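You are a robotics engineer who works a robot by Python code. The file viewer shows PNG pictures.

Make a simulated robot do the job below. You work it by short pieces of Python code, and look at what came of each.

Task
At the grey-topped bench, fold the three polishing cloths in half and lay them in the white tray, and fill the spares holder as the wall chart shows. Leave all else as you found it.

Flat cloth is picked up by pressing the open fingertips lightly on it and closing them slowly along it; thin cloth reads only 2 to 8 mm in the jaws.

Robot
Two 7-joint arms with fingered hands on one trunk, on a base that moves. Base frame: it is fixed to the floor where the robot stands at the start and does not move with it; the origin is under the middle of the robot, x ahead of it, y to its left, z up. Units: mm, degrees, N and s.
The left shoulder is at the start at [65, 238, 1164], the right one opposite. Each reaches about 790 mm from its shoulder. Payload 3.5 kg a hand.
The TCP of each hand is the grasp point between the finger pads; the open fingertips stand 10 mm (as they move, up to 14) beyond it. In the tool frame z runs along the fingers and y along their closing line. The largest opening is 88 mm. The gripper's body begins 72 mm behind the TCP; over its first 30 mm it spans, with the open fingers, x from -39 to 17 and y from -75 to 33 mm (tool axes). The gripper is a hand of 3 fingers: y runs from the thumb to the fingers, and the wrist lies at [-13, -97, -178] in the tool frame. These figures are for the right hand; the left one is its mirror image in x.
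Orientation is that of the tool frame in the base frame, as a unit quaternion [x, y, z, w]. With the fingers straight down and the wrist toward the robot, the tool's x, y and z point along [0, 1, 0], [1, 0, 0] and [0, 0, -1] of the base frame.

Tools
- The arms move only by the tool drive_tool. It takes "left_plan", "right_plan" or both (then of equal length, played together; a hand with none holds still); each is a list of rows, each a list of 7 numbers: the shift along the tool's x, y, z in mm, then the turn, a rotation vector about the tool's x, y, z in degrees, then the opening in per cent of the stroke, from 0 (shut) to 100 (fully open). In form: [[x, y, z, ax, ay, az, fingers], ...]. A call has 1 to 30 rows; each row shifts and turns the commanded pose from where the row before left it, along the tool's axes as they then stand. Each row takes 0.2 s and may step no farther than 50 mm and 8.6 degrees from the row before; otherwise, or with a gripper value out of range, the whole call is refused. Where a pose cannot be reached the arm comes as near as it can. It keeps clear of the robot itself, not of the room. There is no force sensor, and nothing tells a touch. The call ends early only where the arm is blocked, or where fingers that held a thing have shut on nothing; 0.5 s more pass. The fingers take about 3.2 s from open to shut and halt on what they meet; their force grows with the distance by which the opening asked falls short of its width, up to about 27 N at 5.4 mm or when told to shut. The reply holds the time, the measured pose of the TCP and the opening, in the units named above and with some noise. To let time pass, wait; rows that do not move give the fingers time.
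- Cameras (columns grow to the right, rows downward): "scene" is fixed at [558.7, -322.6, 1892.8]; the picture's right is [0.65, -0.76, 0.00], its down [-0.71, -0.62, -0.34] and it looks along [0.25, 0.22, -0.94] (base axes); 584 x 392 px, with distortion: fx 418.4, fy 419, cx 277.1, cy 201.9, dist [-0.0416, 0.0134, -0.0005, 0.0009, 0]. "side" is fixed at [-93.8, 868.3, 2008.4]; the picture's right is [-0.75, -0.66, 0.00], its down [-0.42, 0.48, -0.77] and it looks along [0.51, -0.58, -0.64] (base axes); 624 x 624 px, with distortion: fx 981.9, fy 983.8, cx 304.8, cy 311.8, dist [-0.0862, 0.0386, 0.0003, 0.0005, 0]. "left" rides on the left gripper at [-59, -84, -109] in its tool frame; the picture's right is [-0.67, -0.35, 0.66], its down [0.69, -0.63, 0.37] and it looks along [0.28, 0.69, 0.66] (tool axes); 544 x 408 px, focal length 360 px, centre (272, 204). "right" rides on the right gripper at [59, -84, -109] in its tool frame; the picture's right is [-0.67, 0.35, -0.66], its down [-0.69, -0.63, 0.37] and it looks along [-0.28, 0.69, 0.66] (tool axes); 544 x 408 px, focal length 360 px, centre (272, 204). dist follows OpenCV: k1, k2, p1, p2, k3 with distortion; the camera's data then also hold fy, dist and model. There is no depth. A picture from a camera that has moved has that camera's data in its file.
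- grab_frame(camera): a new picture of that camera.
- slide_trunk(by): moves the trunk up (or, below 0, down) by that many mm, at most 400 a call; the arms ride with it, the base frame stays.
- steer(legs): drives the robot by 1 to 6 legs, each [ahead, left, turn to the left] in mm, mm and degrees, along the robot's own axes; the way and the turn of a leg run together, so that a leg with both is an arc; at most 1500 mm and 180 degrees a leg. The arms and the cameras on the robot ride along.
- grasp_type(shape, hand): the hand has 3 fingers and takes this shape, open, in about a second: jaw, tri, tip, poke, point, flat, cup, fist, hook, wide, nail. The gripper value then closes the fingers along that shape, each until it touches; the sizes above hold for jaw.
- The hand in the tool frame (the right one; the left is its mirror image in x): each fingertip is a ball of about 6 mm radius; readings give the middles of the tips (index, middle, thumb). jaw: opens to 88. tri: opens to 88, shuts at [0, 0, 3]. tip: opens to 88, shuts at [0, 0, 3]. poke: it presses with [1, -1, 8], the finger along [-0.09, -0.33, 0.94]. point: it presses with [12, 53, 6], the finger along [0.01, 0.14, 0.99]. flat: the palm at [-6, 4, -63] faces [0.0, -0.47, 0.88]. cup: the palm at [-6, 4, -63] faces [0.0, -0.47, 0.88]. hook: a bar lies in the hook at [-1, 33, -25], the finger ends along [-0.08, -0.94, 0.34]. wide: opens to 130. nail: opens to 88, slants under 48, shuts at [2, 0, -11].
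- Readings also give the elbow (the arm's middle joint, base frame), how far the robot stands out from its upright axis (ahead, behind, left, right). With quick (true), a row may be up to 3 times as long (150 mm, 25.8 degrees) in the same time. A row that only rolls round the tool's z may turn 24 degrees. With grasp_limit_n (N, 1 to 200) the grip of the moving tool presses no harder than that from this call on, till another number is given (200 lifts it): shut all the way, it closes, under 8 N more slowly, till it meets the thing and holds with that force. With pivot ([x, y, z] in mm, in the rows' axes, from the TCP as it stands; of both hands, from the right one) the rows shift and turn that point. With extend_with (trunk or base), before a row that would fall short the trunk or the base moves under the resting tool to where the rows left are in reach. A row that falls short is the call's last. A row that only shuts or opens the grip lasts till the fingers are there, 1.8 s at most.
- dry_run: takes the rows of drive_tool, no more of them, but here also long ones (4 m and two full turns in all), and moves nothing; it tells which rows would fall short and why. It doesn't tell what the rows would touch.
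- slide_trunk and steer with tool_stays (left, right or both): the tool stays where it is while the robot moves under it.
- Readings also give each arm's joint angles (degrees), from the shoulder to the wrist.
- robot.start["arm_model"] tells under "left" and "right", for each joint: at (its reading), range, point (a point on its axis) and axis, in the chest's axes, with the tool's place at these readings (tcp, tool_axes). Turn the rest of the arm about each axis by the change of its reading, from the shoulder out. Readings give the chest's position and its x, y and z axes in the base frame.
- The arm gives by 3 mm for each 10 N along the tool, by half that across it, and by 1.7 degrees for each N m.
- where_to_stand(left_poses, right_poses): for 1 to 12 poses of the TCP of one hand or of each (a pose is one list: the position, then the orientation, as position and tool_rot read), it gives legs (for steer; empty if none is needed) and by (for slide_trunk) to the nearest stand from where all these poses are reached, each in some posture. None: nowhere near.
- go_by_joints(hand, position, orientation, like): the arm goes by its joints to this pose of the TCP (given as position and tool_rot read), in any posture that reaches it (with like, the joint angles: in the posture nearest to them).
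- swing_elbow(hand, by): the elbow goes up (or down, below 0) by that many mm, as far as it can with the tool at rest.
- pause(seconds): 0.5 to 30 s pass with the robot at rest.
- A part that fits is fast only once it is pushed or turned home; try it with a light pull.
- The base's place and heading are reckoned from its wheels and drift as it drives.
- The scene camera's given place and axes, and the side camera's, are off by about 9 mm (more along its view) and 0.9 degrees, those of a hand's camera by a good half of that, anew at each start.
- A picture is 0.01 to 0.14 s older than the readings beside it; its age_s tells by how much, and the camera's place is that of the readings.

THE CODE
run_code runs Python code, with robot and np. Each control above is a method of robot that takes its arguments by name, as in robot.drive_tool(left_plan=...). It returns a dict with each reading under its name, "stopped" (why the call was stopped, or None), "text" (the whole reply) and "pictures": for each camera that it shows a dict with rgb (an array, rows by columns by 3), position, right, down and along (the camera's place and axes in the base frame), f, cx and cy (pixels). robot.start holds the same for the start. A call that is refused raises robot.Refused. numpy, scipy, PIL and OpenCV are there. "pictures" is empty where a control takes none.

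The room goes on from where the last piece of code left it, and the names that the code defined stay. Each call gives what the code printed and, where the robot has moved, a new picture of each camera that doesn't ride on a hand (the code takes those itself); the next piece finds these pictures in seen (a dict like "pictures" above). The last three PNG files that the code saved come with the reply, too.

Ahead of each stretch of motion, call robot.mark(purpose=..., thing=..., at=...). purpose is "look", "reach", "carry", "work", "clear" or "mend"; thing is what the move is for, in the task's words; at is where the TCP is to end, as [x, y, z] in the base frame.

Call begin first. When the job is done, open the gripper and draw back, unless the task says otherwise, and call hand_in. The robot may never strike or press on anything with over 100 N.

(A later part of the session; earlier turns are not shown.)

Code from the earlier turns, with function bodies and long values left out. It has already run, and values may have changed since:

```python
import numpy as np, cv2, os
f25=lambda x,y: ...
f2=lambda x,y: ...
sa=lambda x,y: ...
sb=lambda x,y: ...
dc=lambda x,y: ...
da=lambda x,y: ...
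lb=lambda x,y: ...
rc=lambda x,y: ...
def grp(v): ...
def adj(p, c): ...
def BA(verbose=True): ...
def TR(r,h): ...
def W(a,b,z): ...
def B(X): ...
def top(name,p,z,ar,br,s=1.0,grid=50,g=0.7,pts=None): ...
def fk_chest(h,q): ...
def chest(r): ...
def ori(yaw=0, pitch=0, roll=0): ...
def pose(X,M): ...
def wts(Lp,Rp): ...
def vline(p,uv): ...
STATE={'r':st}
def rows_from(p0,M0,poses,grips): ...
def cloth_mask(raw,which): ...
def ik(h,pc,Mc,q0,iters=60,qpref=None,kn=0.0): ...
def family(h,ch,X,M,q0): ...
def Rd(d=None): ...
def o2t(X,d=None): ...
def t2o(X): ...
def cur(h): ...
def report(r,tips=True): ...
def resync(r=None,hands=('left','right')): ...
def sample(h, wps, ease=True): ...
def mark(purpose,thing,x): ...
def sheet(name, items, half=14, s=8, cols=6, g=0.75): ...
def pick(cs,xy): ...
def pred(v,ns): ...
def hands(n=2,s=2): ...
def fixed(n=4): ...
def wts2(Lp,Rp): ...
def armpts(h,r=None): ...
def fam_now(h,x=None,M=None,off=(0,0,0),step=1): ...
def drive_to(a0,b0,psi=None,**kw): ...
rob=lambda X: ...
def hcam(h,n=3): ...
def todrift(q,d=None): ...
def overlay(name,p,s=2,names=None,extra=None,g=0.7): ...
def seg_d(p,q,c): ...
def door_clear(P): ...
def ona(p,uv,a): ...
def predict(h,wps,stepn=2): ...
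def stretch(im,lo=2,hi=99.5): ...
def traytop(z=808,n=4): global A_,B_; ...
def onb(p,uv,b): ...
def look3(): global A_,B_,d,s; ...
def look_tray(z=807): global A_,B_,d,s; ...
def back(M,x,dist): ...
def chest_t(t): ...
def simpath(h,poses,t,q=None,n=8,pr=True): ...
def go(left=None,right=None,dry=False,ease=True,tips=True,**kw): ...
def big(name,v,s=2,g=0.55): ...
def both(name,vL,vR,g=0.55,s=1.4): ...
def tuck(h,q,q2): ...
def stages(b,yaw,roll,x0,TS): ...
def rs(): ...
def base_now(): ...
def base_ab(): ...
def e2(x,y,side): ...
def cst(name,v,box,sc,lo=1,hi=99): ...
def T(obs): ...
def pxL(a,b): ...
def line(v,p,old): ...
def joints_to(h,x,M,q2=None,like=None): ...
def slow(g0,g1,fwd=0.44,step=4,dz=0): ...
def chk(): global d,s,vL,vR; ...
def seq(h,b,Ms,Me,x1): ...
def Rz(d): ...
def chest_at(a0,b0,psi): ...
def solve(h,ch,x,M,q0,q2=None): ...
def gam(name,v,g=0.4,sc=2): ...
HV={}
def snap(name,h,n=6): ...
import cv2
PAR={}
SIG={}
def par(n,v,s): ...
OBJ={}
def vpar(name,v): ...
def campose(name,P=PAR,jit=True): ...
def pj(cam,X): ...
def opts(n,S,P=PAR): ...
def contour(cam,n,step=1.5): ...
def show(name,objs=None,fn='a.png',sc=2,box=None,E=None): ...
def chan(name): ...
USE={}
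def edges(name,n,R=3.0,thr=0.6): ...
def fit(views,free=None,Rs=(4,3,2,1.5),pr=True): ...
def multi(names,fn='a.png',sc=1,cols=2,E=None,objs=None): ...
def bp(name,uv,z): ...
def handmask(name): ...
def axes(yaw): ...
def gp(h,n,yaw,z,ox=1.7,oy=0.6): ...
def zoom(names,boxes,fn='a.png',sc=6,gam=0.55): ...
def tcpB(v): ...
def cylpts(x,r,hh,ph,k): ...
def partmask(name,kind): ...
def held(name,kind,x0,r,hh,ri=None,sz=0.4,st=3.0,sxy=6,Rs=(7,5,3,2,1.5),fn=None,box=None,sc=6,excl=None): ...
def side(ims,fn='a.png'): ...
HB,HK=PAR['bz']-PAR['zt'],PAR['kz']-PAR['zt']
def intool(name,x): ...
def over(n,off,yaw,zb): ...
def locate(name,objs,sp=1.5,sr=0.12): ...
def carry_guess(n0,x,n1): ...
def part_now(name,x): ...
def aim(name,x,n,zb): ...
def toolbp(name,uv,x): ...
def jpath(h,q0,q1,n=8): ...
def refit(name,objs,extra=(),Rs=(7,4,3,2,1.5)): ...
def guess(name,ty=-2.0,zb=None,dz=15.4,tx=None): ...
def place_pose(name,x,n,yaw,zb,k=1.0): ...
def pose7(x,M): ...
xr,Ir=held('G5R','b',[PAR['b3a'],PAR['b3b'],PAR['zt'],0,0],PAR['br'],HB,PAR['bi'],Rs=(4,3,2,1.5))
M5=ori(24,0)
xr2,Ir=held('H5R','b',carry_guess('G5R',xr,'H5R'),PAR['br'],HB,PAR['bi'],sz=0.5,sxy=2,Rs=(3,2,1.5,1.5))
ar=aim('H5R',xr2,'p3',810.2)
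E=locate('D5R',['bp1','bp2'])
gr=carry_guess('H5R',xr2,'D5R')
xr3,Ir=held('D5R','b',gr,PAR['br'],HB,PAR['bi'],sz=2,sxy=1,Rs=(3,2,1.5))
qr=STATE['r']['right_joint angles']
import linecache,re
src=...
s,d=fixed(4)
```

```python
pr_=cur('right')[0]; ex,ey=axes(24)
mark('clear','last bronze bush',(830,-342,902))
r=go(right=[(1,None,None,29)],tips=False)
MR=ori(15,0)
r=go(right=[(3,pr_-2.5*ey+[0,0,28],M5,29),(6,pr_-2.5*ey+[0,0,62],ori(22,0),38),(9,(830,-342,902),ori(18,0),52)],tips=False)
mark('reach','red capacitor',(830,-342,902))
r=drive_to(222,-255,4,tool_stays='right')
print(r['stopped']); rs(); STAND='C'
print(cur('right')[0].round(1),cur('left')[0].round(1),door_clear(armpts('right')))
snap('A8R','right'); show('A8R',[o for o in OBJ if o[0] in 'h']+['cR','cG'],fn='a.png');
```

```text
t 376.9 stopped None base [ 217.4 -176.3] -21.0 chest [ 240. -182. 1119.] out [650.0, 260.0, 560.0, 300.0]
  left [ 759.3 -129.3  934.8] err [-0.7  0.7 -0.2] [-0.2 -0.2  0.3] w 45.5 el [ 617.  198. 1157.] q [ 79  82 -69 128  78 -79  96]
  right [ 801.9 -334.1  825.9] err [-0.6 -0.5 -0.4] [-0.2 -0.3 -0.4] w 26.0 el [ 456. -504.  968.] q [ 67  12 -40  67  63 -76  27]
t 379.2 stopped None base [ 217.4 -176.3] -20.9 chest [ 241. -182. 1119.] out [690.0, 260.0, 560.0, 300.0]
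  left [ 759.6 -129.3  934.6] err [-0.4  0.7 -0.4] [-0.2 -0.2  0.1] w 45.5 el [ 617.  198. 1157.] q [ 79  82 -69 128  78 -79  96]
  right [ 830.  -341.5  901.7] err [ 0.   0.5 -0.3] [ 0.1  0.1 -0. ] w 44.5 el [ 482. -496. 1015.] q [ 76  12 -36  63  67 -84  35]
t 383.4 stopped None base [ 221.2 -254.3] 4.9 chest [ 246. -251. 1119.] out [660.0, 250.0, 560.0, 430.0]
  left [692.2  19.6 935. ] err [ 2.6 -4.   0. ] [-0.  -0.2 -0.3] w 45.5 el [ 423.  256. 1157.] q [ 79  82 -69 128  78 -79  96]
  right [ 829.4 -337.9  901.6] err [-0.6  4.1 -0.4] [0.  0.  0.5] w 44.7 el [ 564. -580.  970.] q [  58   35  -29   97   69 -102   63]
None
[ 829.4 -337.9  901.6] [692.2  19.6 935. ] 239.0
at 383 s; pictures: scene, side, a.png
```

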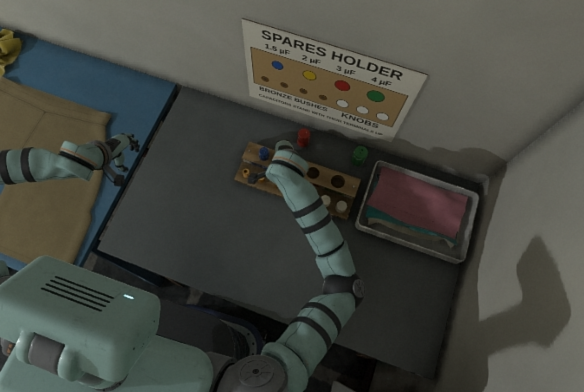

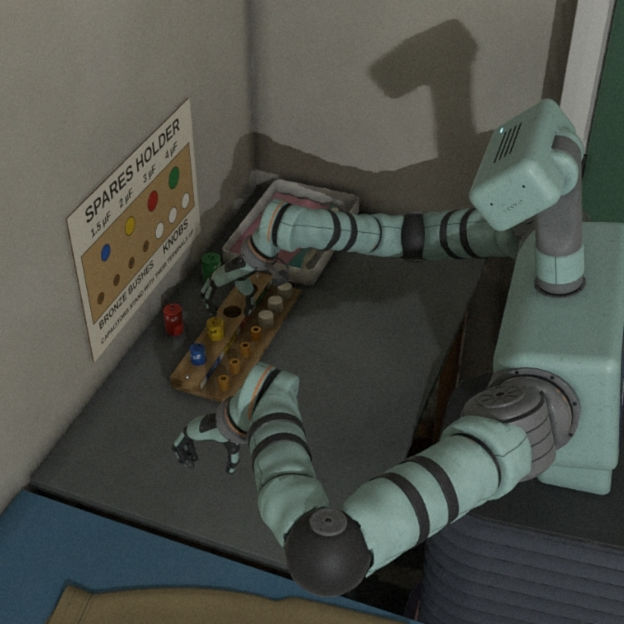

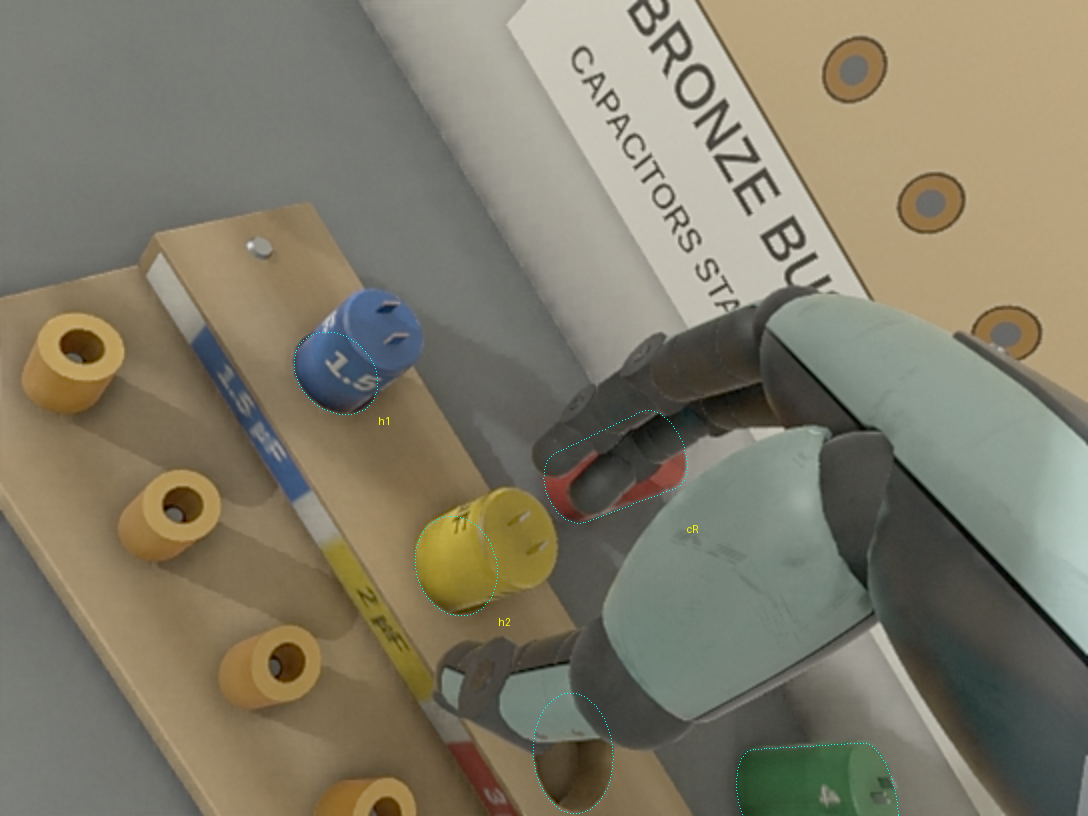

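```python
def triv(obs):
    A=np.zeros((3,3)); b_=np.zeros(3)
    for nm,uv in obs:
        vpar(nm,HV[nm]); p_,R_=campose(nm); dd=R_@np.array([(uv[0]-272)/360,(uv[1]-204)/360,1]); dd/=np.linalg.norm(dd); Q=np.eye(3)-np.outer(dd,dd); A+=Q; b_+=Q@p_
    return np.linalg.solve(A,b_)
print('chart corner',triv([('A5L',(293.7,68.5)),('A3L',(197,106)),('A8R',(253.5,13))]).round(1))
gR=gp('right','cR',15,PAR['cRz']-7,2.5,-4)
wr=[(4,(900,-350,900),ori(16,0),51),(8,gR+[-7,-1,45],MR,51)]
r=go(right=wr+[(12,gR,MR,51)],dry=True); assert r['text'].startswith('every')
mark('reach','red capacitor',gR+[-7,-1,45])
r=go(right=wr,tips=False)
snap('A9R','right'); vpar('A9R',HV['A9R'])
try: E=refit('A9R',['cR'])
except AssertionError as ex_: print(ex_)
show('A9R',['cR','h1','h2'],fn='a.png',E=E);
```

```text
chart corner [1009.8 -173.5  859.2]
right max step 23.7 0.8
every row is in reach
t 385.4 stopped None base [ 221.2 -254.3] 4.9 chest [ 247. -251. 1119.] out [780.0, 250.0, 560.0, 370.0]
  left [692.4  19.9 934.8] err [ 0.2  0.2 -0.2] [0. 0. 0.] w 45.5 el [ 423.  256. 1157.] q [ 79  82 -69 128  78 -79  96]
  right [ 950.9 -355.7  890.2] err [0.6 0.2 0.6] [ 0.1 -0.2  0.1] w 44.7 el [ 602. -520. 1020.] q [ 72  28 -29  56  62 -81  39]
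cR [ 954.09 -357.16] moved [-0.08  1.25] n 158 mad 0.28 {}
at 385 s; pictures: scene, side, a.png
```

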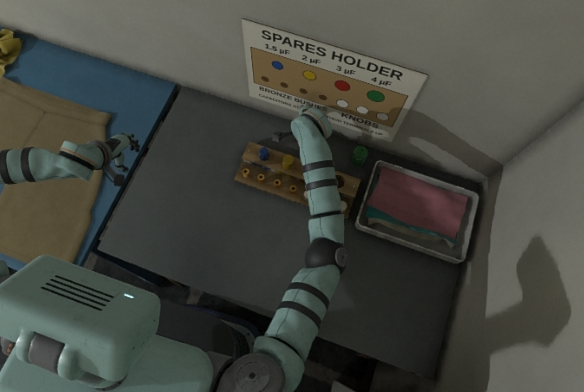

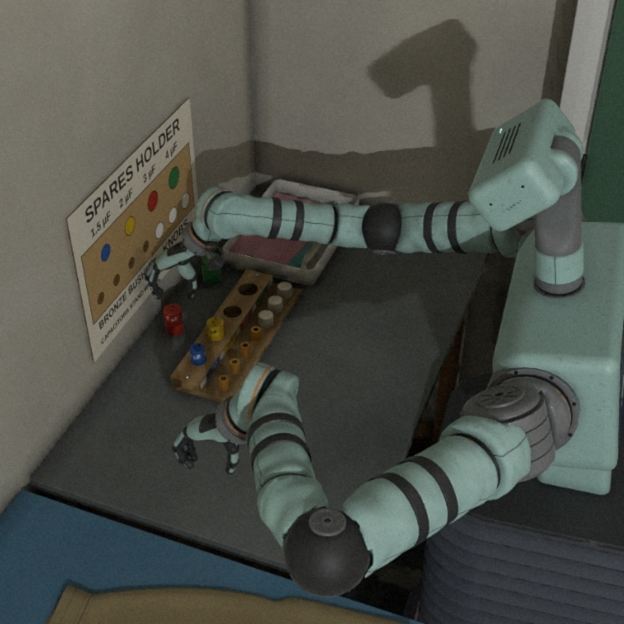

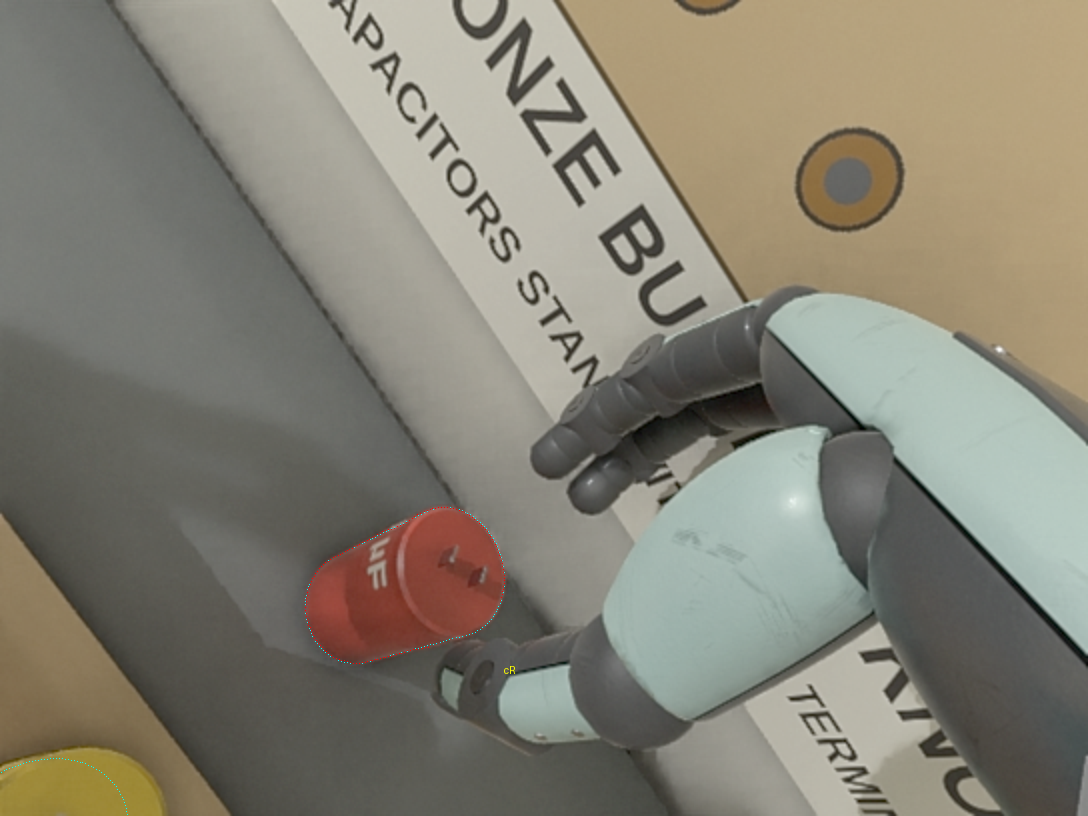

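```python
gR=gp('right','cR',15,PAR['cRz']-7,2.5,-4)
mark('reach','red capacitor',gR)
r=go(right=[(2,gR+[-0.5,0,28],MR,51),(6,gR+[-0.5,0,0],MR,51)],tips=False)
assert not r['stopped']
snap('G6R0','right')
r=go(right=[(1,None,None,0)])
snap('G6R','right')
HCR=PAR['cRz']-PAR['zt']
x00,I0=held('G6R0','cR',[PAR['cRa'],PAR['cRb'],PAR['zt'],0,0],PAR['cRr'],HCR,Rs=(3,2,1.5),box=(170,220,330,360),sc=5)
xr,Ir=held('G6R','cR',x00,PAR['cRr'],HCR,Rs=(5,3,2,1.5),box=(170,220,330,360),sc=5); side([I0,Ir])
for yaw in (15,0,-15):
    hr,MH=place_pose('G6R',xr,'h3',yaw,833); p_=cur('right')[0]
    wr=[(4,p_+[-3,0,40],MR,0),(9,hr+[8,5,9],MH,0),(12,hr,MH,0)]; predict('right',wr,12); go(right=wr,dry=True)
```

```text
t 387.1 stopped None base [ 221.2 -254.3] 4.9 chest [ 247. -251. 1119.] out [790.0, 250.0, 560.0, 360.0]
  left [692.5  19.9 934.7] err [ 0.3  0.3 -0.3] [0. 0. 0.] w 45.5 el [ 423.  256. 1157.] q [ 79  82 -69 128  78 -79  96]
  right [ 957.7 -353.4  844.3] err [ 0.9  0.3 -0.3] [ 0.1 -0.2  0.1] w 44.7 el [ 600. -507. 1009.] q [ 71  25 -30  49  58 -72  34]
t 388.6 stopped None base [ 221.2 -254.3] 4.9 chest [ 247. -251. 1119.] out [780.0, 250.0, 560.0, 360.0]
  left [692.5  19.8 934.7] err [ 0.3  0.2 -0.3] [0. 0. 0.] w 45.5 el [ 423.  256. 1157.] q [ 79  82 -69 128  78 -79  96]
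      tips [[-4.3, 29.0, 4.4], [9.5, 28.6, 2.5], [0.5, -29.2, 2.7]]
  right [ 957.5 -353.5  844.3] err [ 0.7  0.2 -0.3] [ 0.1 -0.2  0.1] w 26.5 el [ 600. -507. 1009.] q [ 71  25 -30  49  58 -72  34]
      tips [[4.9, 17.8, 3.2], [-8.7, 19.5, 3.0], [-0.1, -21.3, 2.3]]
G6R0 bottom [ 954.4  -357.29  800.59] tilt [-0.7  0.3] sd [0.21 0.09 0.36 0.51 0.2 ] n 169 mad 0.08 in tool [-2.85 -4.36 43.69]
G6R bottom [ 953.3  -357.55  800.61] tilt [-0.3  0.1] sd [0.21 0.09 0.36 0.51 0.21] n 165 mad 0.1 in tool [-2.79 -5.35 43.67]
   right 12 e 0.0 [ 54.  40. -24.  89.  67. -93.  52.] el [ 550. -610.  969.] wr [ 773. -452. 1058.] 219.0
right max step 27.5 0.1
every row is in reach
   right 12 e 0.0 [  54.   37.  -25.   90.   61. -101.   71.] el [ 554. -597.  965.] wr [ 767. -428. 1058.] 228.0
right max step 27.5 4.4
every row is in reach
   right 12 e 0.0 [  56.   33.  -25.   89.   57. -112.   89.] el [ 560. -576.  960.] wr [ 768. -404. 1058.] 240.0
right max step 27.7 8.9
every row is in reach
at 389 s; pictures: scene, side, a.png
```

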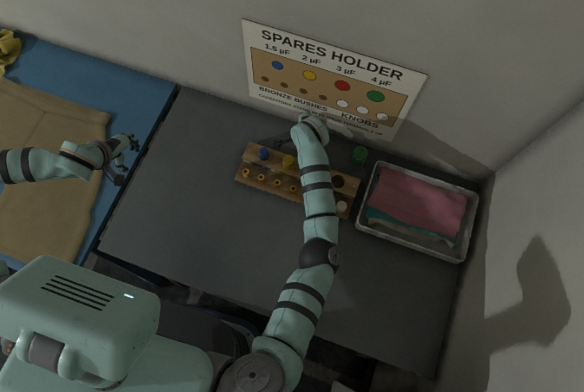

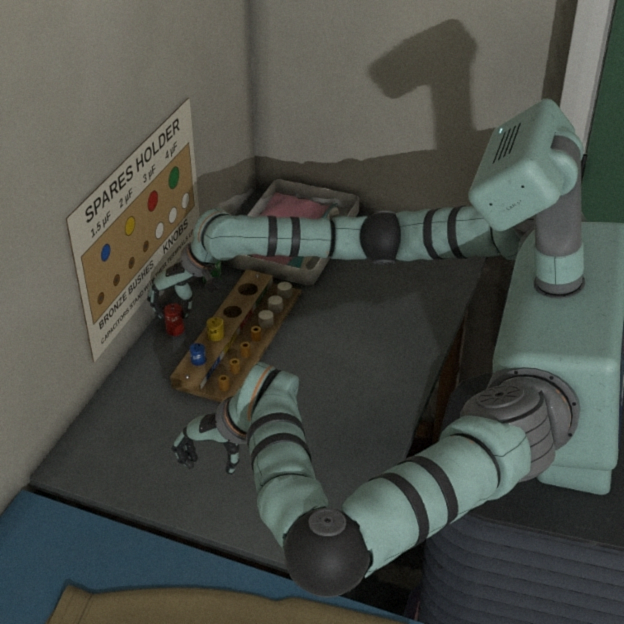

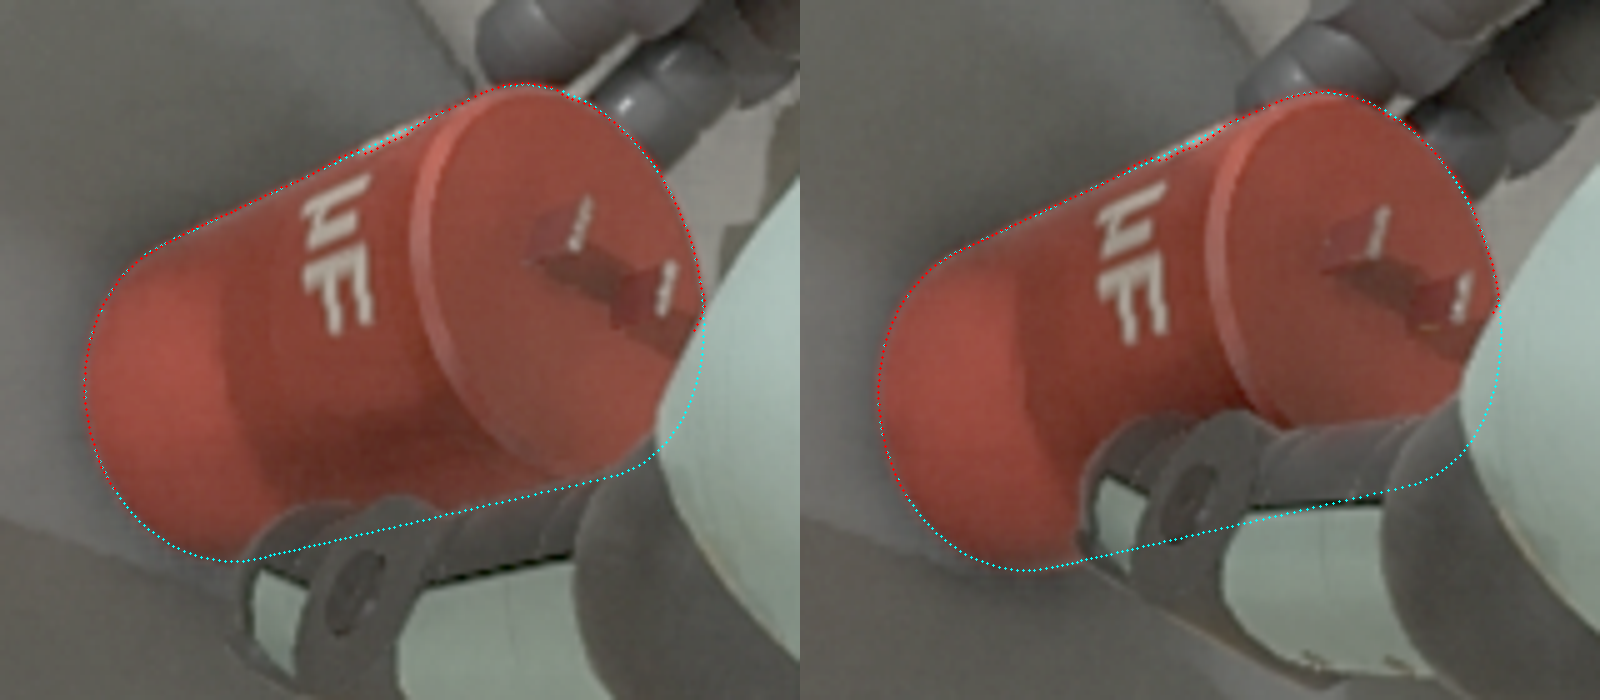

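```python
hr,MH=place_pose('G6R',xr,'h3',15,832); p_=cur('right')[0]
wr=[(4,p_+[-3,0,40],MR,0),(9,hr+[8,5,9],MH,0),(12,hr,MH,0)]
mark('carry','red capacitor',hr)
r=go(right=wr)
snap('H6R','right'); vpar('H6R',HV['H6R'])
# the third bush's place, from the view in which all four are seen
HV['A8R']['mask']=np.zeros((408,544),bool); USE['A8R']=['bp1','bp2','bp3']
for i in range(3): par(f'vA8R{i}',0,1.5); par(f'vA8R{i+3}',0,0.1)
fit(['A8R'],free=lambda x:x[:-1]=='vA8R' or x.startswith('bp3'),pr=False); print(PAR['bp3a'],PAR['bp3b'])
xr2,Ir=held('H6R','cR',carry_guess('G6R',xr,'H6R'),PAR['cRr'],HCR,sz=0.4,sxy=2,Rs=(3,2,1.5),box=(160,220,330,370),sc=5)
side([Ir,show('H6R',['h1','h2','h3','h4','bp1','bp2','bp3','bp4','cG'],fn=None,sc=2)])
```

```text
t 391.5 stopped None base [ 221.2 -254.3] 4.9 chest [ 247. -251. 1119.] out [680.0, 250.0, 560.0, 460.0]
  left [692.5  19.5 934.8] err [ 0.4 -0.1 -0.2] [0. 0. 0.] w 45.5 el [ 423.  256. 1157.] q [ 79  82 -69 128  78 -79  96]
      tips [[-4.3, 29.0, 4.4], [9.5, 28.6, 2.5], [0.5, -29.2, 2.7]]
  right [ 864.9 -414.8  875.7] err [-0.3 -0.4  0. ] [0.  0.2 0.1] w 26.2 el [ 547. -611.  968.] q [ 53  40 -24  89  67 -92  51]
      tips [[4.9, 17.8, 3.2], [-9.1, 17.8, 3.2], [-0.1, -21.3, 2.3]]
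797.3227787307958 -336.63850220570214
H6R bottom [ 859.99 -417.87  831.91] tilt [ 0.5 -1.8] sd [0.2  0.09 0.36 0.53 0.24] n 165 mad 0.13 in tool [-1.86 -5.46 43.79]
at 391 s; pictures: scene, side, a.png
```

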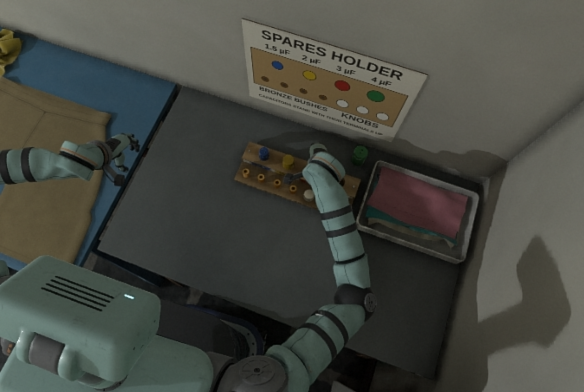

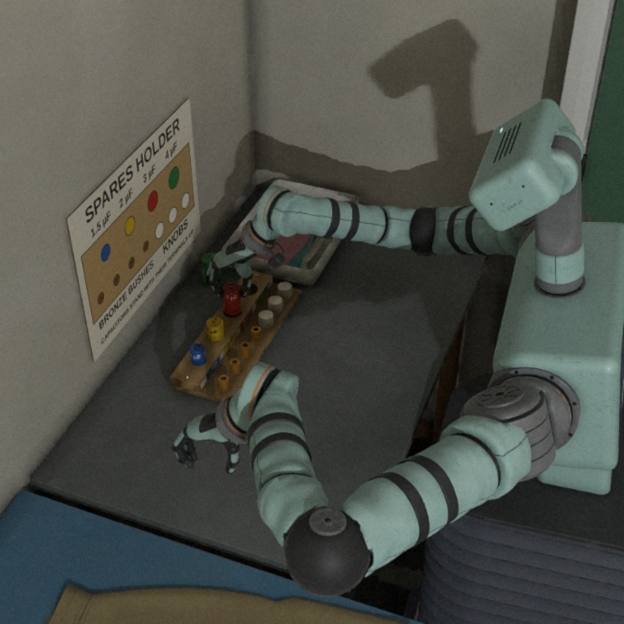

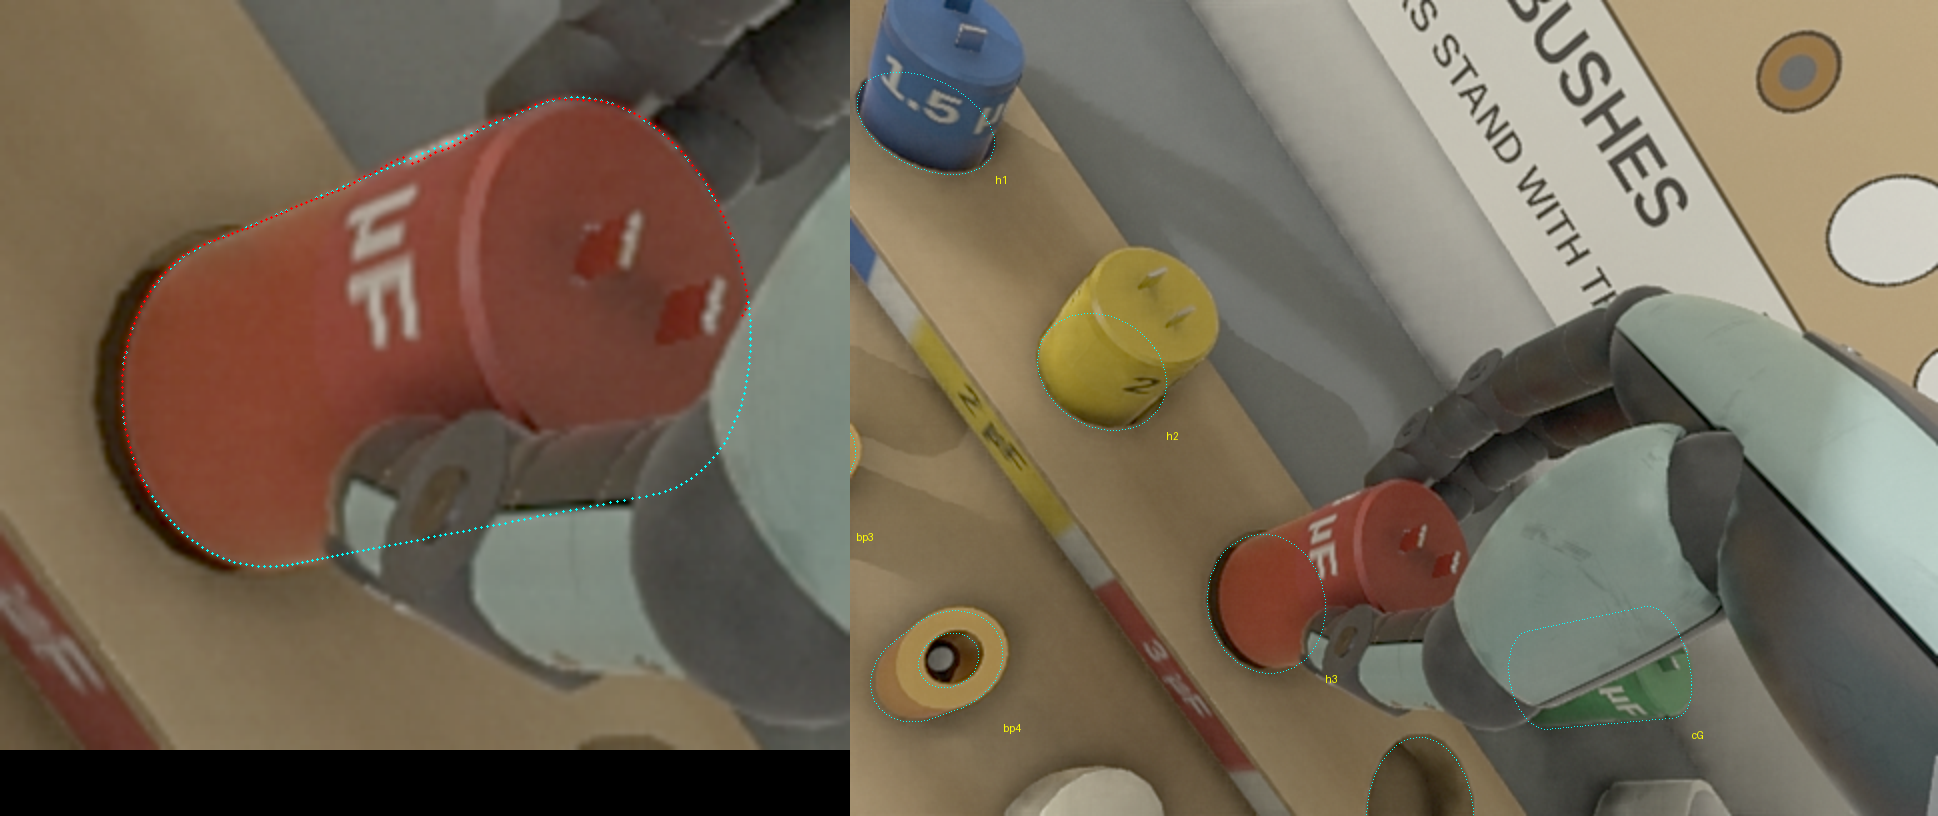

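```python
def relocate(name,first,second,kind):
    v=HV[name]; v.pop('mask',None); m=handmask(name).copy()
    pm=cv2.dilate(partmask(name,kind).astype(np.uint8),np.ones((3,3),np.uint8))>0
    v['mask']=m|pm
    locate(name,first); USE[name]=first+second
    E=fit([name],free=lambda x:x[:-1]=='v'+name,pr=False,Rs=(1.5,1.5,1.2)); c_=campose(name)
    print({k[1]:(len(e[0]),round(float(np.median(np.abs(((pj(c_,opts(k[1],e[0]))-e[1])*e[0][:,5:7]).sum(1)))),2)) for k,e in E.items()})
    return E
E=relocate('H6R',['bp4','h4'],['h3'],'cR')
xr2,Ir=held('H6R','cR',carry_guess('G6R',xr,'H6R'),PAR['cRr'],HCR,sz=0.4,sxy=2,Rs=(3,2,1.5),box=(160,220,330,370),sc=5)
side([show('H6R',['h3'],fn=None,sc=6,box=(160,240,280,360),E=E),show('H6R',['h1','h2','h3','h4','bp4','p4'],fn=None,sc=2,E=E)])
ar=aim('H6R',xr2,'h3',810.2)
```

```text
H6R view shift at part [-1.34 -0.06  0.7 ] {'bp4': (58, 0.24), 'h4': (64, 0.14)}
{'bp4': (58, 0.25), 'h4': (64, 0.14)}
H6R bottom [ 858.64 -417.94  832.61] tilt [ 0.5 -1.8] sd [0.2  0.09 0.36 0.53 0.24] n 165 mad 0.12 in tool [-1.56 -6.78 43.1 ]
right part at [ 858.64 -417.94  832.61] to go [  2.14  -0.46 -22.41]
at 391 s; pictures: a.png
```

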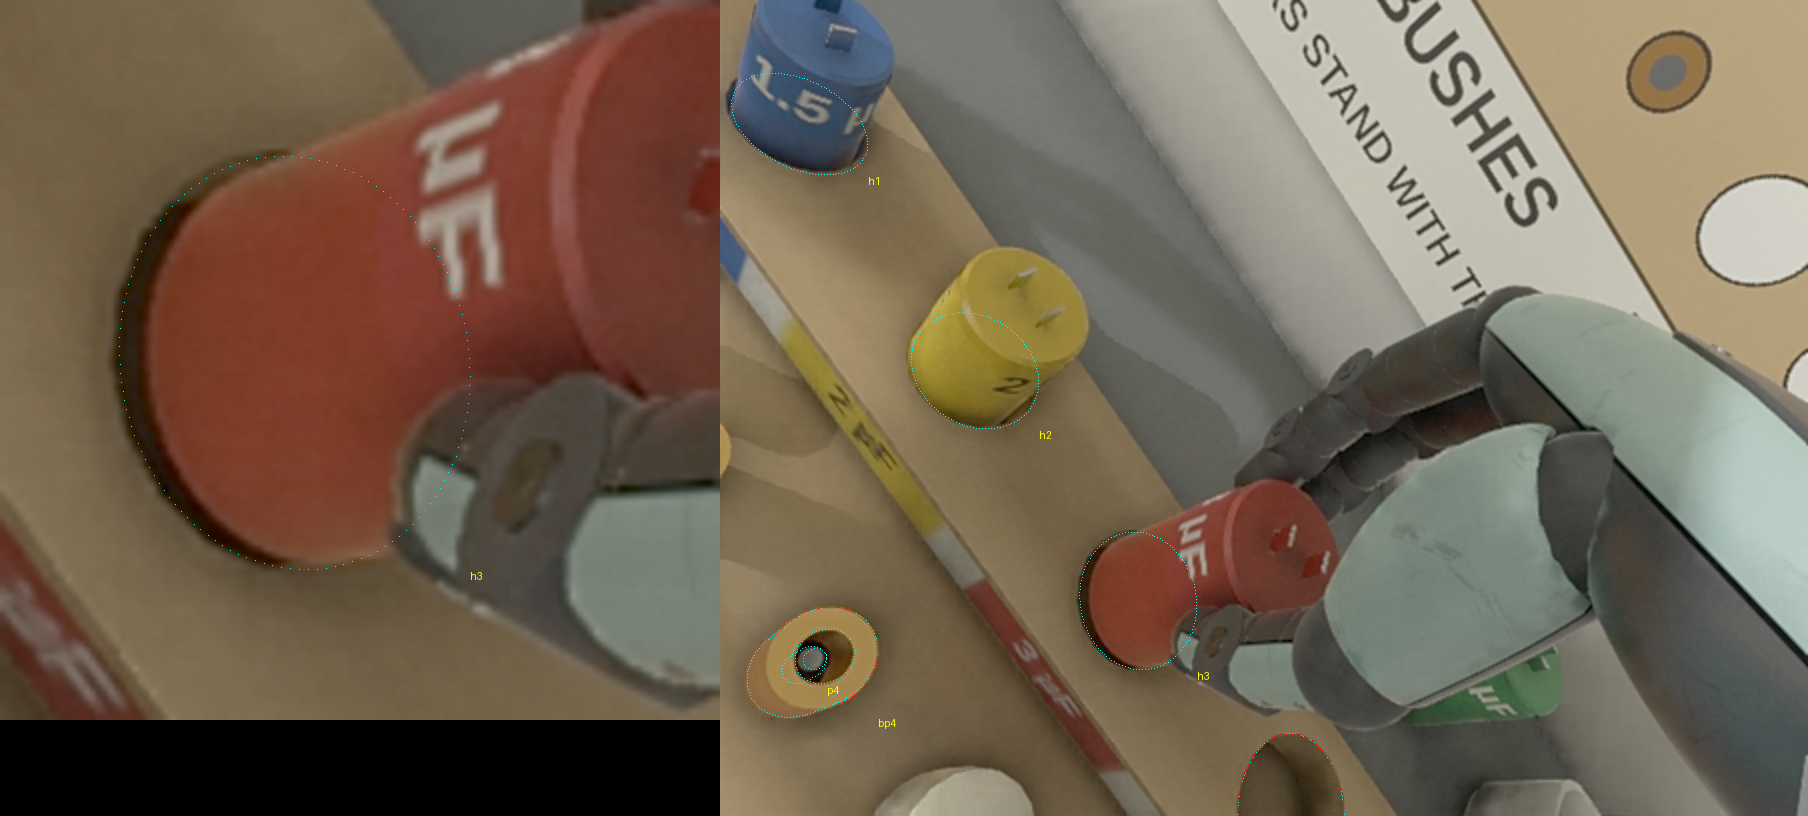

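```python
def relocate(name,first,second,x,r_,hh):
    v=HV[name]; v.pop('mask',None); m=handmask(name).copy()
    ph=np.linspace(0,2*np.pi,90); U=np.vstack([pj(campose(name),cylpts(x,np.full(90,r_),hh,ph,np.full(90,k))) for k in (0,1)])
    pm=np.zeros((408,544),np.uint8); cv2.fillConvexPoly(pm,cv2.convexHull(np.round(U).astype(np.int32)),1); pm=cv2.dilate(pm,np.ones((3,3),np.uint8))>0
    v['mask']=m|pm
    locate(name,first); USE[name]=first+second
    E=fit([name],free=lambda x:x[:-1]=='v'+name,pr=False,Rs=(2,1.5,1.5,1.2)); c_=campose(name)
    print({k[1]:(len(e[0]),round(float(np.median(np.abs(((pj(c_,opts(k[1],e[0]))-e[1])*e[0][:,5:7]).sum(1)))),2)) for k,e in E.items()})
    return E
E=relocate('H6R',['bp4','h4'],['h3'],xr2,PAR['cRr'],HCR)
xr2,Ir=held('H6R','cR',carry_guess('G6R',xr,'H6R'),PAR['cRr'],HCR,sz=0.4,sxy=2,Rs=(3,2,1.5),box=(160,220,330,370),sc=5)
side([show('H6R',['h3'],fn=None,sc=6,box=(160,240,280,360),E=E),show('H6R',['h1','h2','h3','h4','bp4','p4'],fn=None,sc=2,E=E)])
ar=aim('H6R',xr2,'h3',810.2)
```

```text
H6R view shift at part [-1.21 -0.1   0.53] {'bp4': (186, 0.27), 'h4': (70, 0.14)}
{'bp4': (186, 0.32), 'h4': (70, 0.19), 'h3': (62, 0.75)}
H6R bottom [ 858.76 -417.97  832.73] tilt [ 0.4 -1.9] sd [0.2  0.09 0.36 0.53 0.24] n 165 mad 0.12 in tool [-1.63 -6.67 42.98]
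right part at [ 858.76 -417.97  832.73] to go [  2.02  -0.42 -22.53]
at 391 s; pictures: a.png
```

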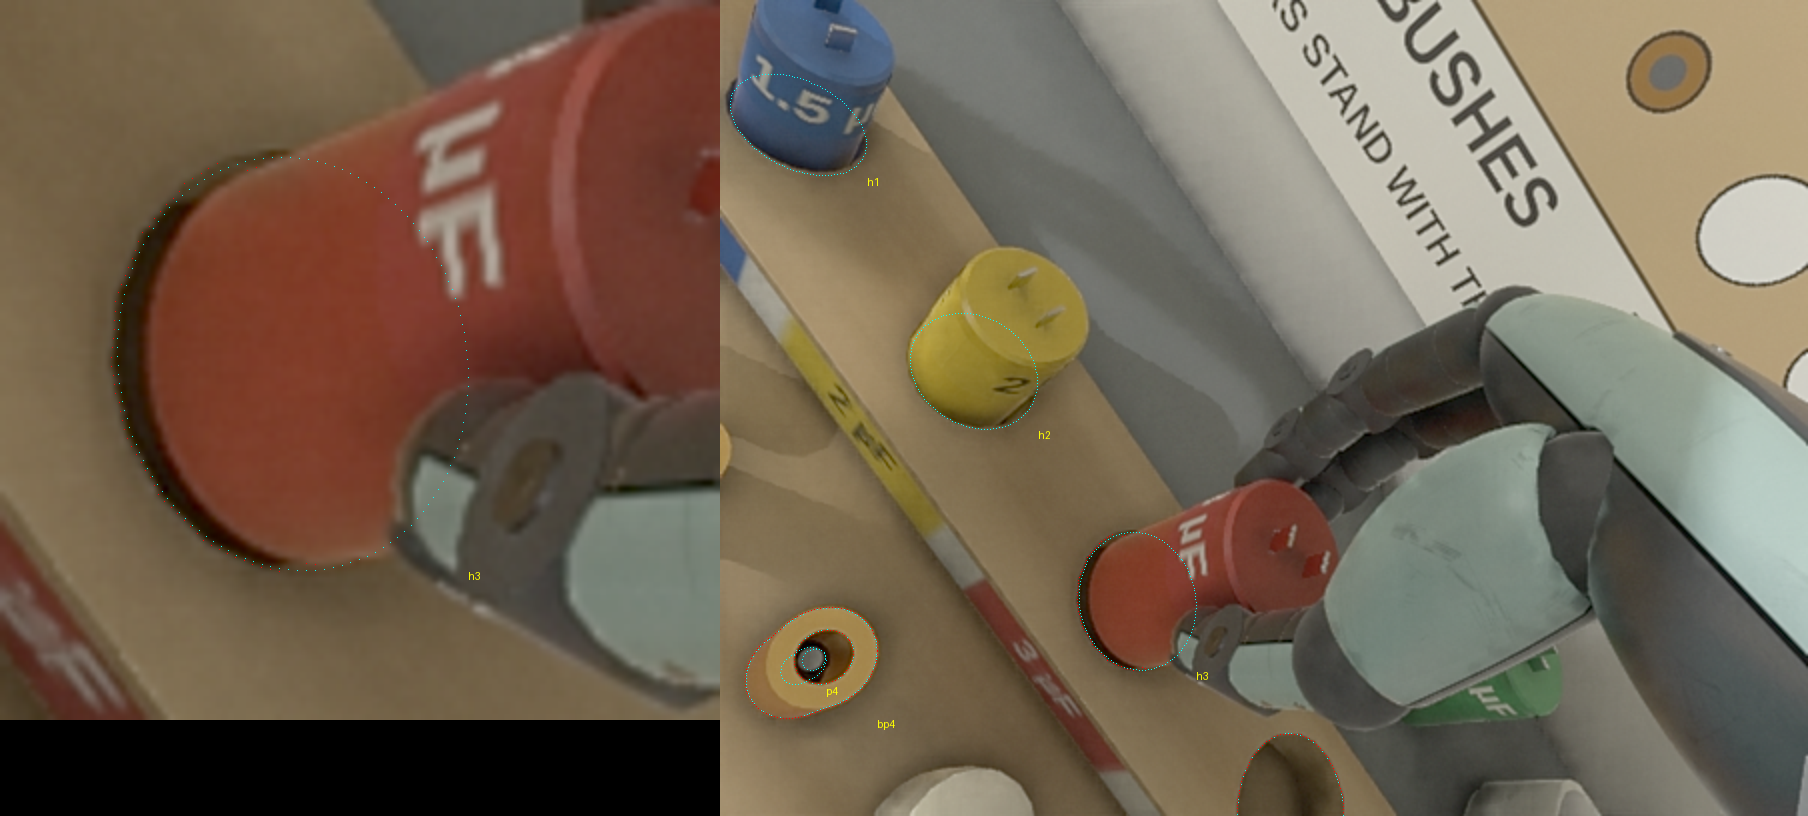

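```python
def loc2(name,objs,Rs=(2,1.5,1.5,1.2)):
    for i in range(3): SIG[f'v{name}{i}']=2; SIG[f'v{name}{i+3}']=0.5
    USE[name]=objs; E=fit([name],free=lambda x:x[:-1]=='v'+name,pr=False,Rs=Rs); c_=campose(name)
    print({k[1]:(len(e[0]),round(float(np.median(np.abs(((pj(c_,opts(k[1],e[0]))-e[1])*e[0][:,5:7]).sum(1)))),2)) for k,e in E.items()},np.round([PAR[f'v{name}{i}'] for i in range(6)],2)); return E
E=loc2('H6R',['bp4','h4','h3'])
xr2,Ir=held('H6R','cR',carry_guess('G6R',xr,'H6R'),PAR['cRr'],HCR,sz=0.4,sxy=2,Rs=(3,2,1.5),box=(160,220,330,370),sc=5)
ar=aim('H6R',xr2,'h3',828.6)
mark('work','red capacitor into its hole',ar-[0,0,18.4])
r=go(right=[(2,ar,None,0)],tips=False)
snap('I6R','right'); vpar('I6R',HV['I6R'])
for i in range(6): par(f'vI6R{i}',PAR[f'vH6R{i}'],0.5 if i<3 else 0.1)
g_=carry_guess('H6R',xr2,'I6R'); print(g_.round(2))
xr3,Ir=held('I6R','cR',g_,PAR['cRr'],HCR,sz=0.3,sxy=2,Rs=(2,1.5),box=(160,220,330,370),sc=5)
side([Ir,show('I6R',['h3'],fn=None,sc=6,box=(160,240,280,360))]); ar=aim('I6R',xr3,'h3',810.2)
```

```text
{'bp4': (186, 0.28), 'h4': (70, 0.2), 'h3': (60, 0.54)} [-0.43  1.47 -2.07  0.31  0.28  0.39]
H6R bottom [ 858.7  -418.03  833.02] tilt [ 0.  -2.2] sd [0.21 0.09 0.36 0.53 0.24] n 165 mad 0.12 in tool [-1.67 -6.74 42.69]
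right part at [ 858.7  -418.03  833.02] to go [ 2.07 -0.37 -4.42]
t 392.3 stopped None base [ 221.2 -254.3] 4.9 chest [ 247. -251. 1119.] out [680.0, 250.0, 560.0, 460.0]
  left [692.4  19.5 934.8] err [ 0.3 -0.1 -0.2] [0. 0. 0.] w 45.5 el [ 423.  256. 1157.] q [ 79  82 -69 128  78 -79  96]
  right [ 867.6 -415.4  871.3] err [ 0.3 -0.6  0. ] [0.  0.2 0.1] w 26.0 el [ 548. -609.  966.] q [ 53  39 -24  88  66 -91  50]
[ 861.44 -418.66  828.51    0.     -0.04]
I6R bottom [ 861.92 -419.61  828.57] tilt [-0.6 -0.9] sd [0.19 0.09 0.28 0.45 0.22] n 165 mad 0.12 in tool [-2.78 -6.47 42.74]
right part at [ 861.92 -419.61  828.57] to go [ -1.14   1.22 -18.37]
at 392 s; pictures: scene, side, a.png
```

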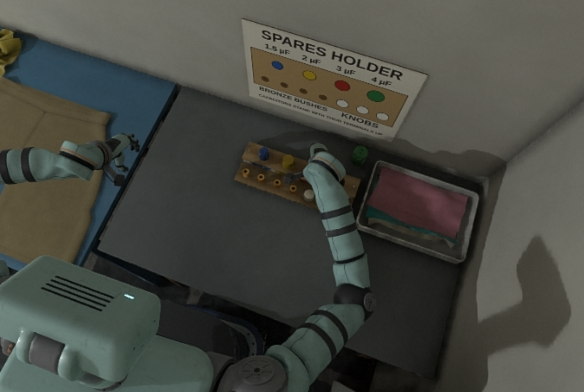

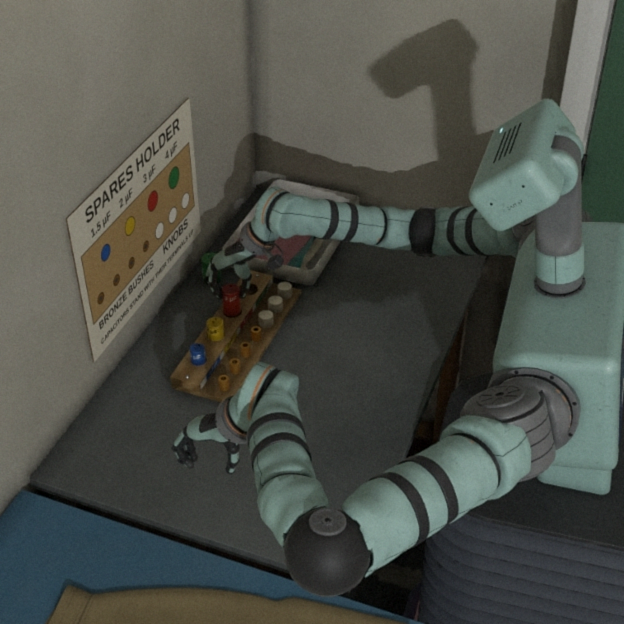

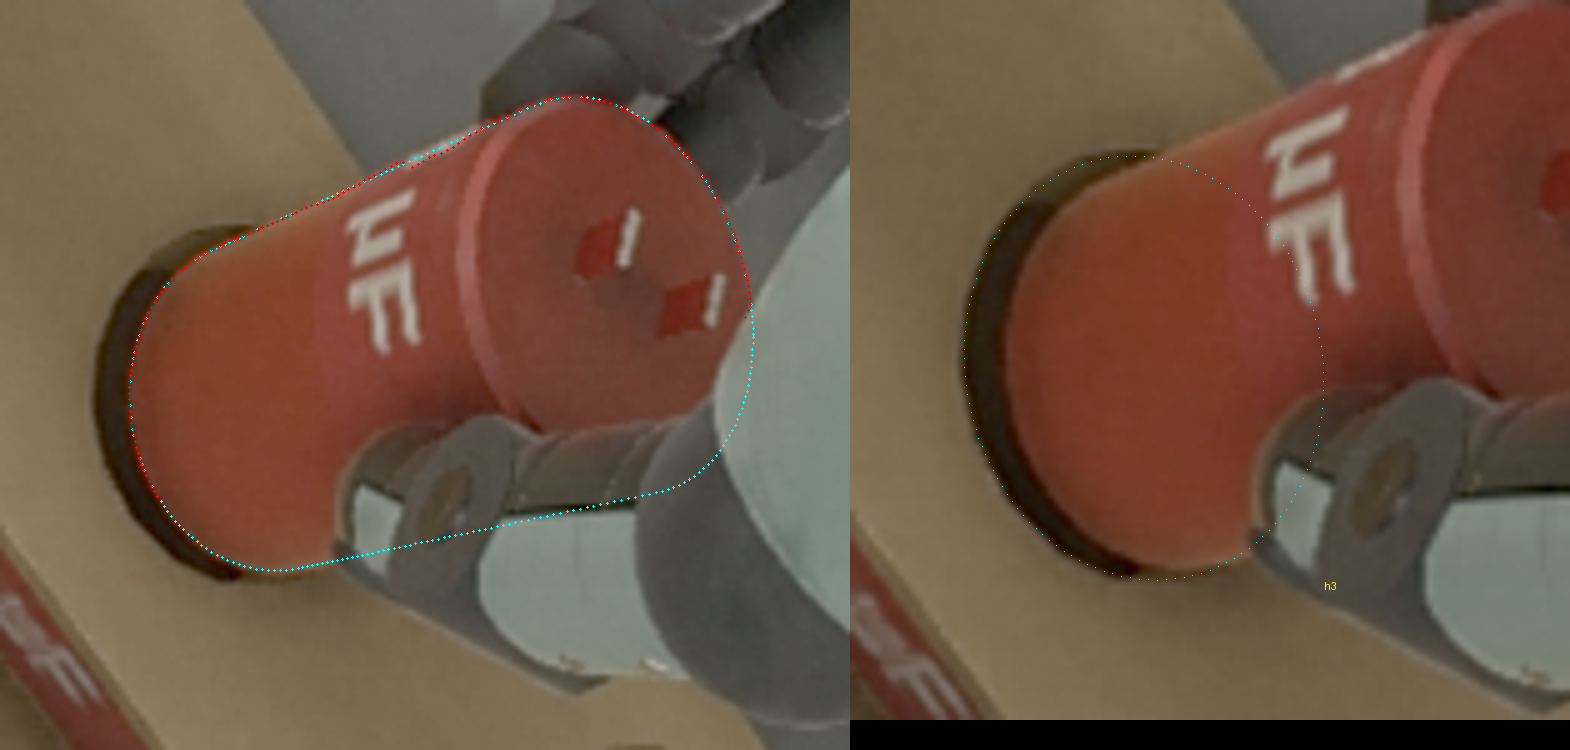

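```python
snap('J6R','right'); vpar('J6R',HV['J6R'])
for i in range(6): par(f'vJ6R{i}',PAR[f'vH6R{i}'],0.5 if i<3 else 0.1)
xr4,Ir=held('J6R','cR',xr3,PAR['cRr'],HCR,sz=0.3,sxy=2,Rs=(2,1.5),box=(160,220,330,370),sc=5)
# the rim itself, in this very picture
v=HV['J6R']; m=handmask('J6R').copy(); ph=np.linspace(0,2*np.pi,90); U=np.vstack([pj(campose('J6R'),cylpts(xr4,np.full(90,PAR['cRr']),HCR,ph,np.full(90,k))) for k in (0,1)])
pm=np.zeros((408,544),np.uint8); cv2.fillConvexPoly(pm,cv2.convexHull(np.round(U).astype(np.int32)),1); v['mask']=m|(cv2.dilate(pm,np.ones((5,5),np.uint8))>0)
OBJ['hx']=dict(prof=[('h3r','zh')],hull=False,circ=[0]); par('hxa',PAR['h3a'],1); par('hxb',PAR['h3b'],1)
USE['J6R']=['hx']; E=fit(['J6R'],free=lambda x:x in('hxa','hxb'),pr=False,Rs=(2,1.5,1.2)); print(PAR['hxa'],PAR['hxb'],len(E['J6R','hx'][0]))
side([Ir,show('J6R',['hx'],fn=None,sc=6,box=(160,240,280,360),E=E)]); ar=aim('J6R',xr4,'hx',810.2)
```

```text
J6R bottom [ 861.89 -419.61  828.63] tilt [-0.7 -0.9] sd [0.19 0.09 0.28 0.45 0.22] n 165 mad 0.13 in tool [-2.78 -6.5  42.67]
860.5329239897742 -418.16580784909047 66
right part at [ 861.89 -419.61  828.63] to go [ -1.35   1.45 -18.43]
at 392 s; pictures: a.png
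```

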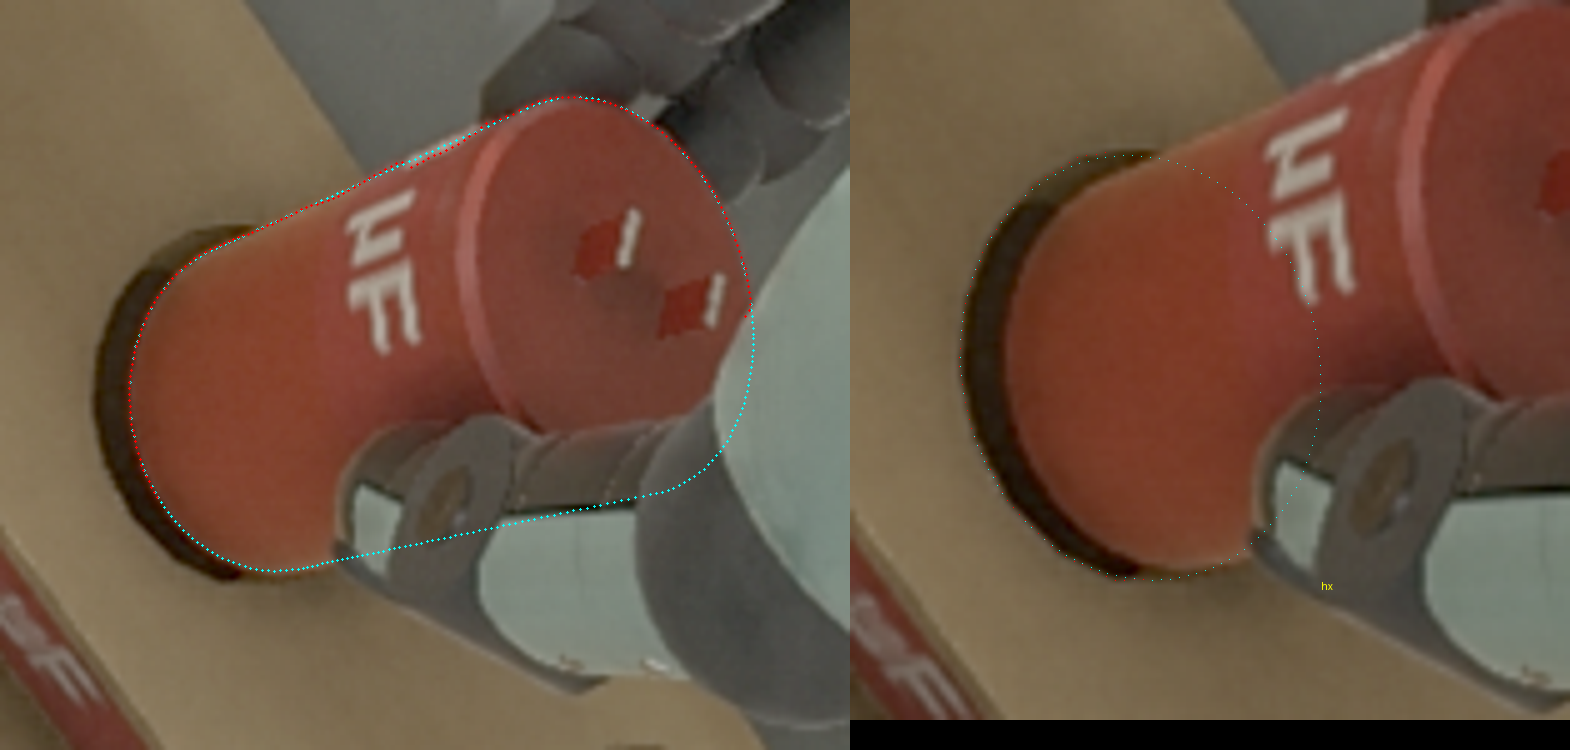

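```python
p_=cur('right')[0]; a1=p_+[-1.15,1.15,0]
r=go(right=[(1,a1+[0,0,-0.3],None,0),(2,a1+[0,0,-1.2],None,0),(4,a1+[0,0,-4.5],None,0)])
snap('K6R','right'); vpar('K6R',HV['K6R'])
for i in range(6): par(f'vK6R{i}',PAR[f'vH6R{i}'],0.5 if i<3 else 0.1)
g_=carry_guess('J6R',xr4,'K6R'); print(g_.round(2))
xr5,Ir=held('K6R','cR',g_,PAR['cRr'],HCR,sz=1,sxy=1,Rs=(3,2,1.5),box=(160,220,330,370),sc=5,excl=lambda U:U[:,0]<212)
side([Ir,show('K6R',['hx'],fn=None,sc=6,box=(160,240,280,360))])
```

```text
t 393.3 stopped None base [ 221.2 -254.3] 4.9 chest [ 247. -251. 1119.] out [680.0, 250.0, 560.0, 460.0]
  left [692.5  19.5 934.8] err [ 0.4 -0.1 -0.2] [0. 0. 0.] w 45.5 el [ 423.  256. 1157.] q [ 79  82 -69 128  78 -79  96]
      tips [[-4.3, 29.0, 4.4], [9.5, 28.6, 2.5], [0.5, -29.2, 2.7]]
  right [ 866.7 -413.9  866.8] err [ 0.5 -0.2  0. ] [0.  0.2 0.1] w 26.0 el [ 547. -608.  964.] q [ 53  39 -24  88  66 -91  50]
      tips [[5.8, 18.3, 3.5], [-9.8, 18.8, 2.7], [-1.0, -21.1, 2.1]]
[ 860.82 -418.04  824.29   -0.01   -0.02]
K6R bottom [ 860.97 -418.25  824.59] tilt [-1.4 -0.4] sd [0.84 0.28 0.67 1.23 0.47] n 106 mad 0.16 in tool [-2.93 -6.54 42.21]
at 393 s; pictures: scene, side, a.png
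```

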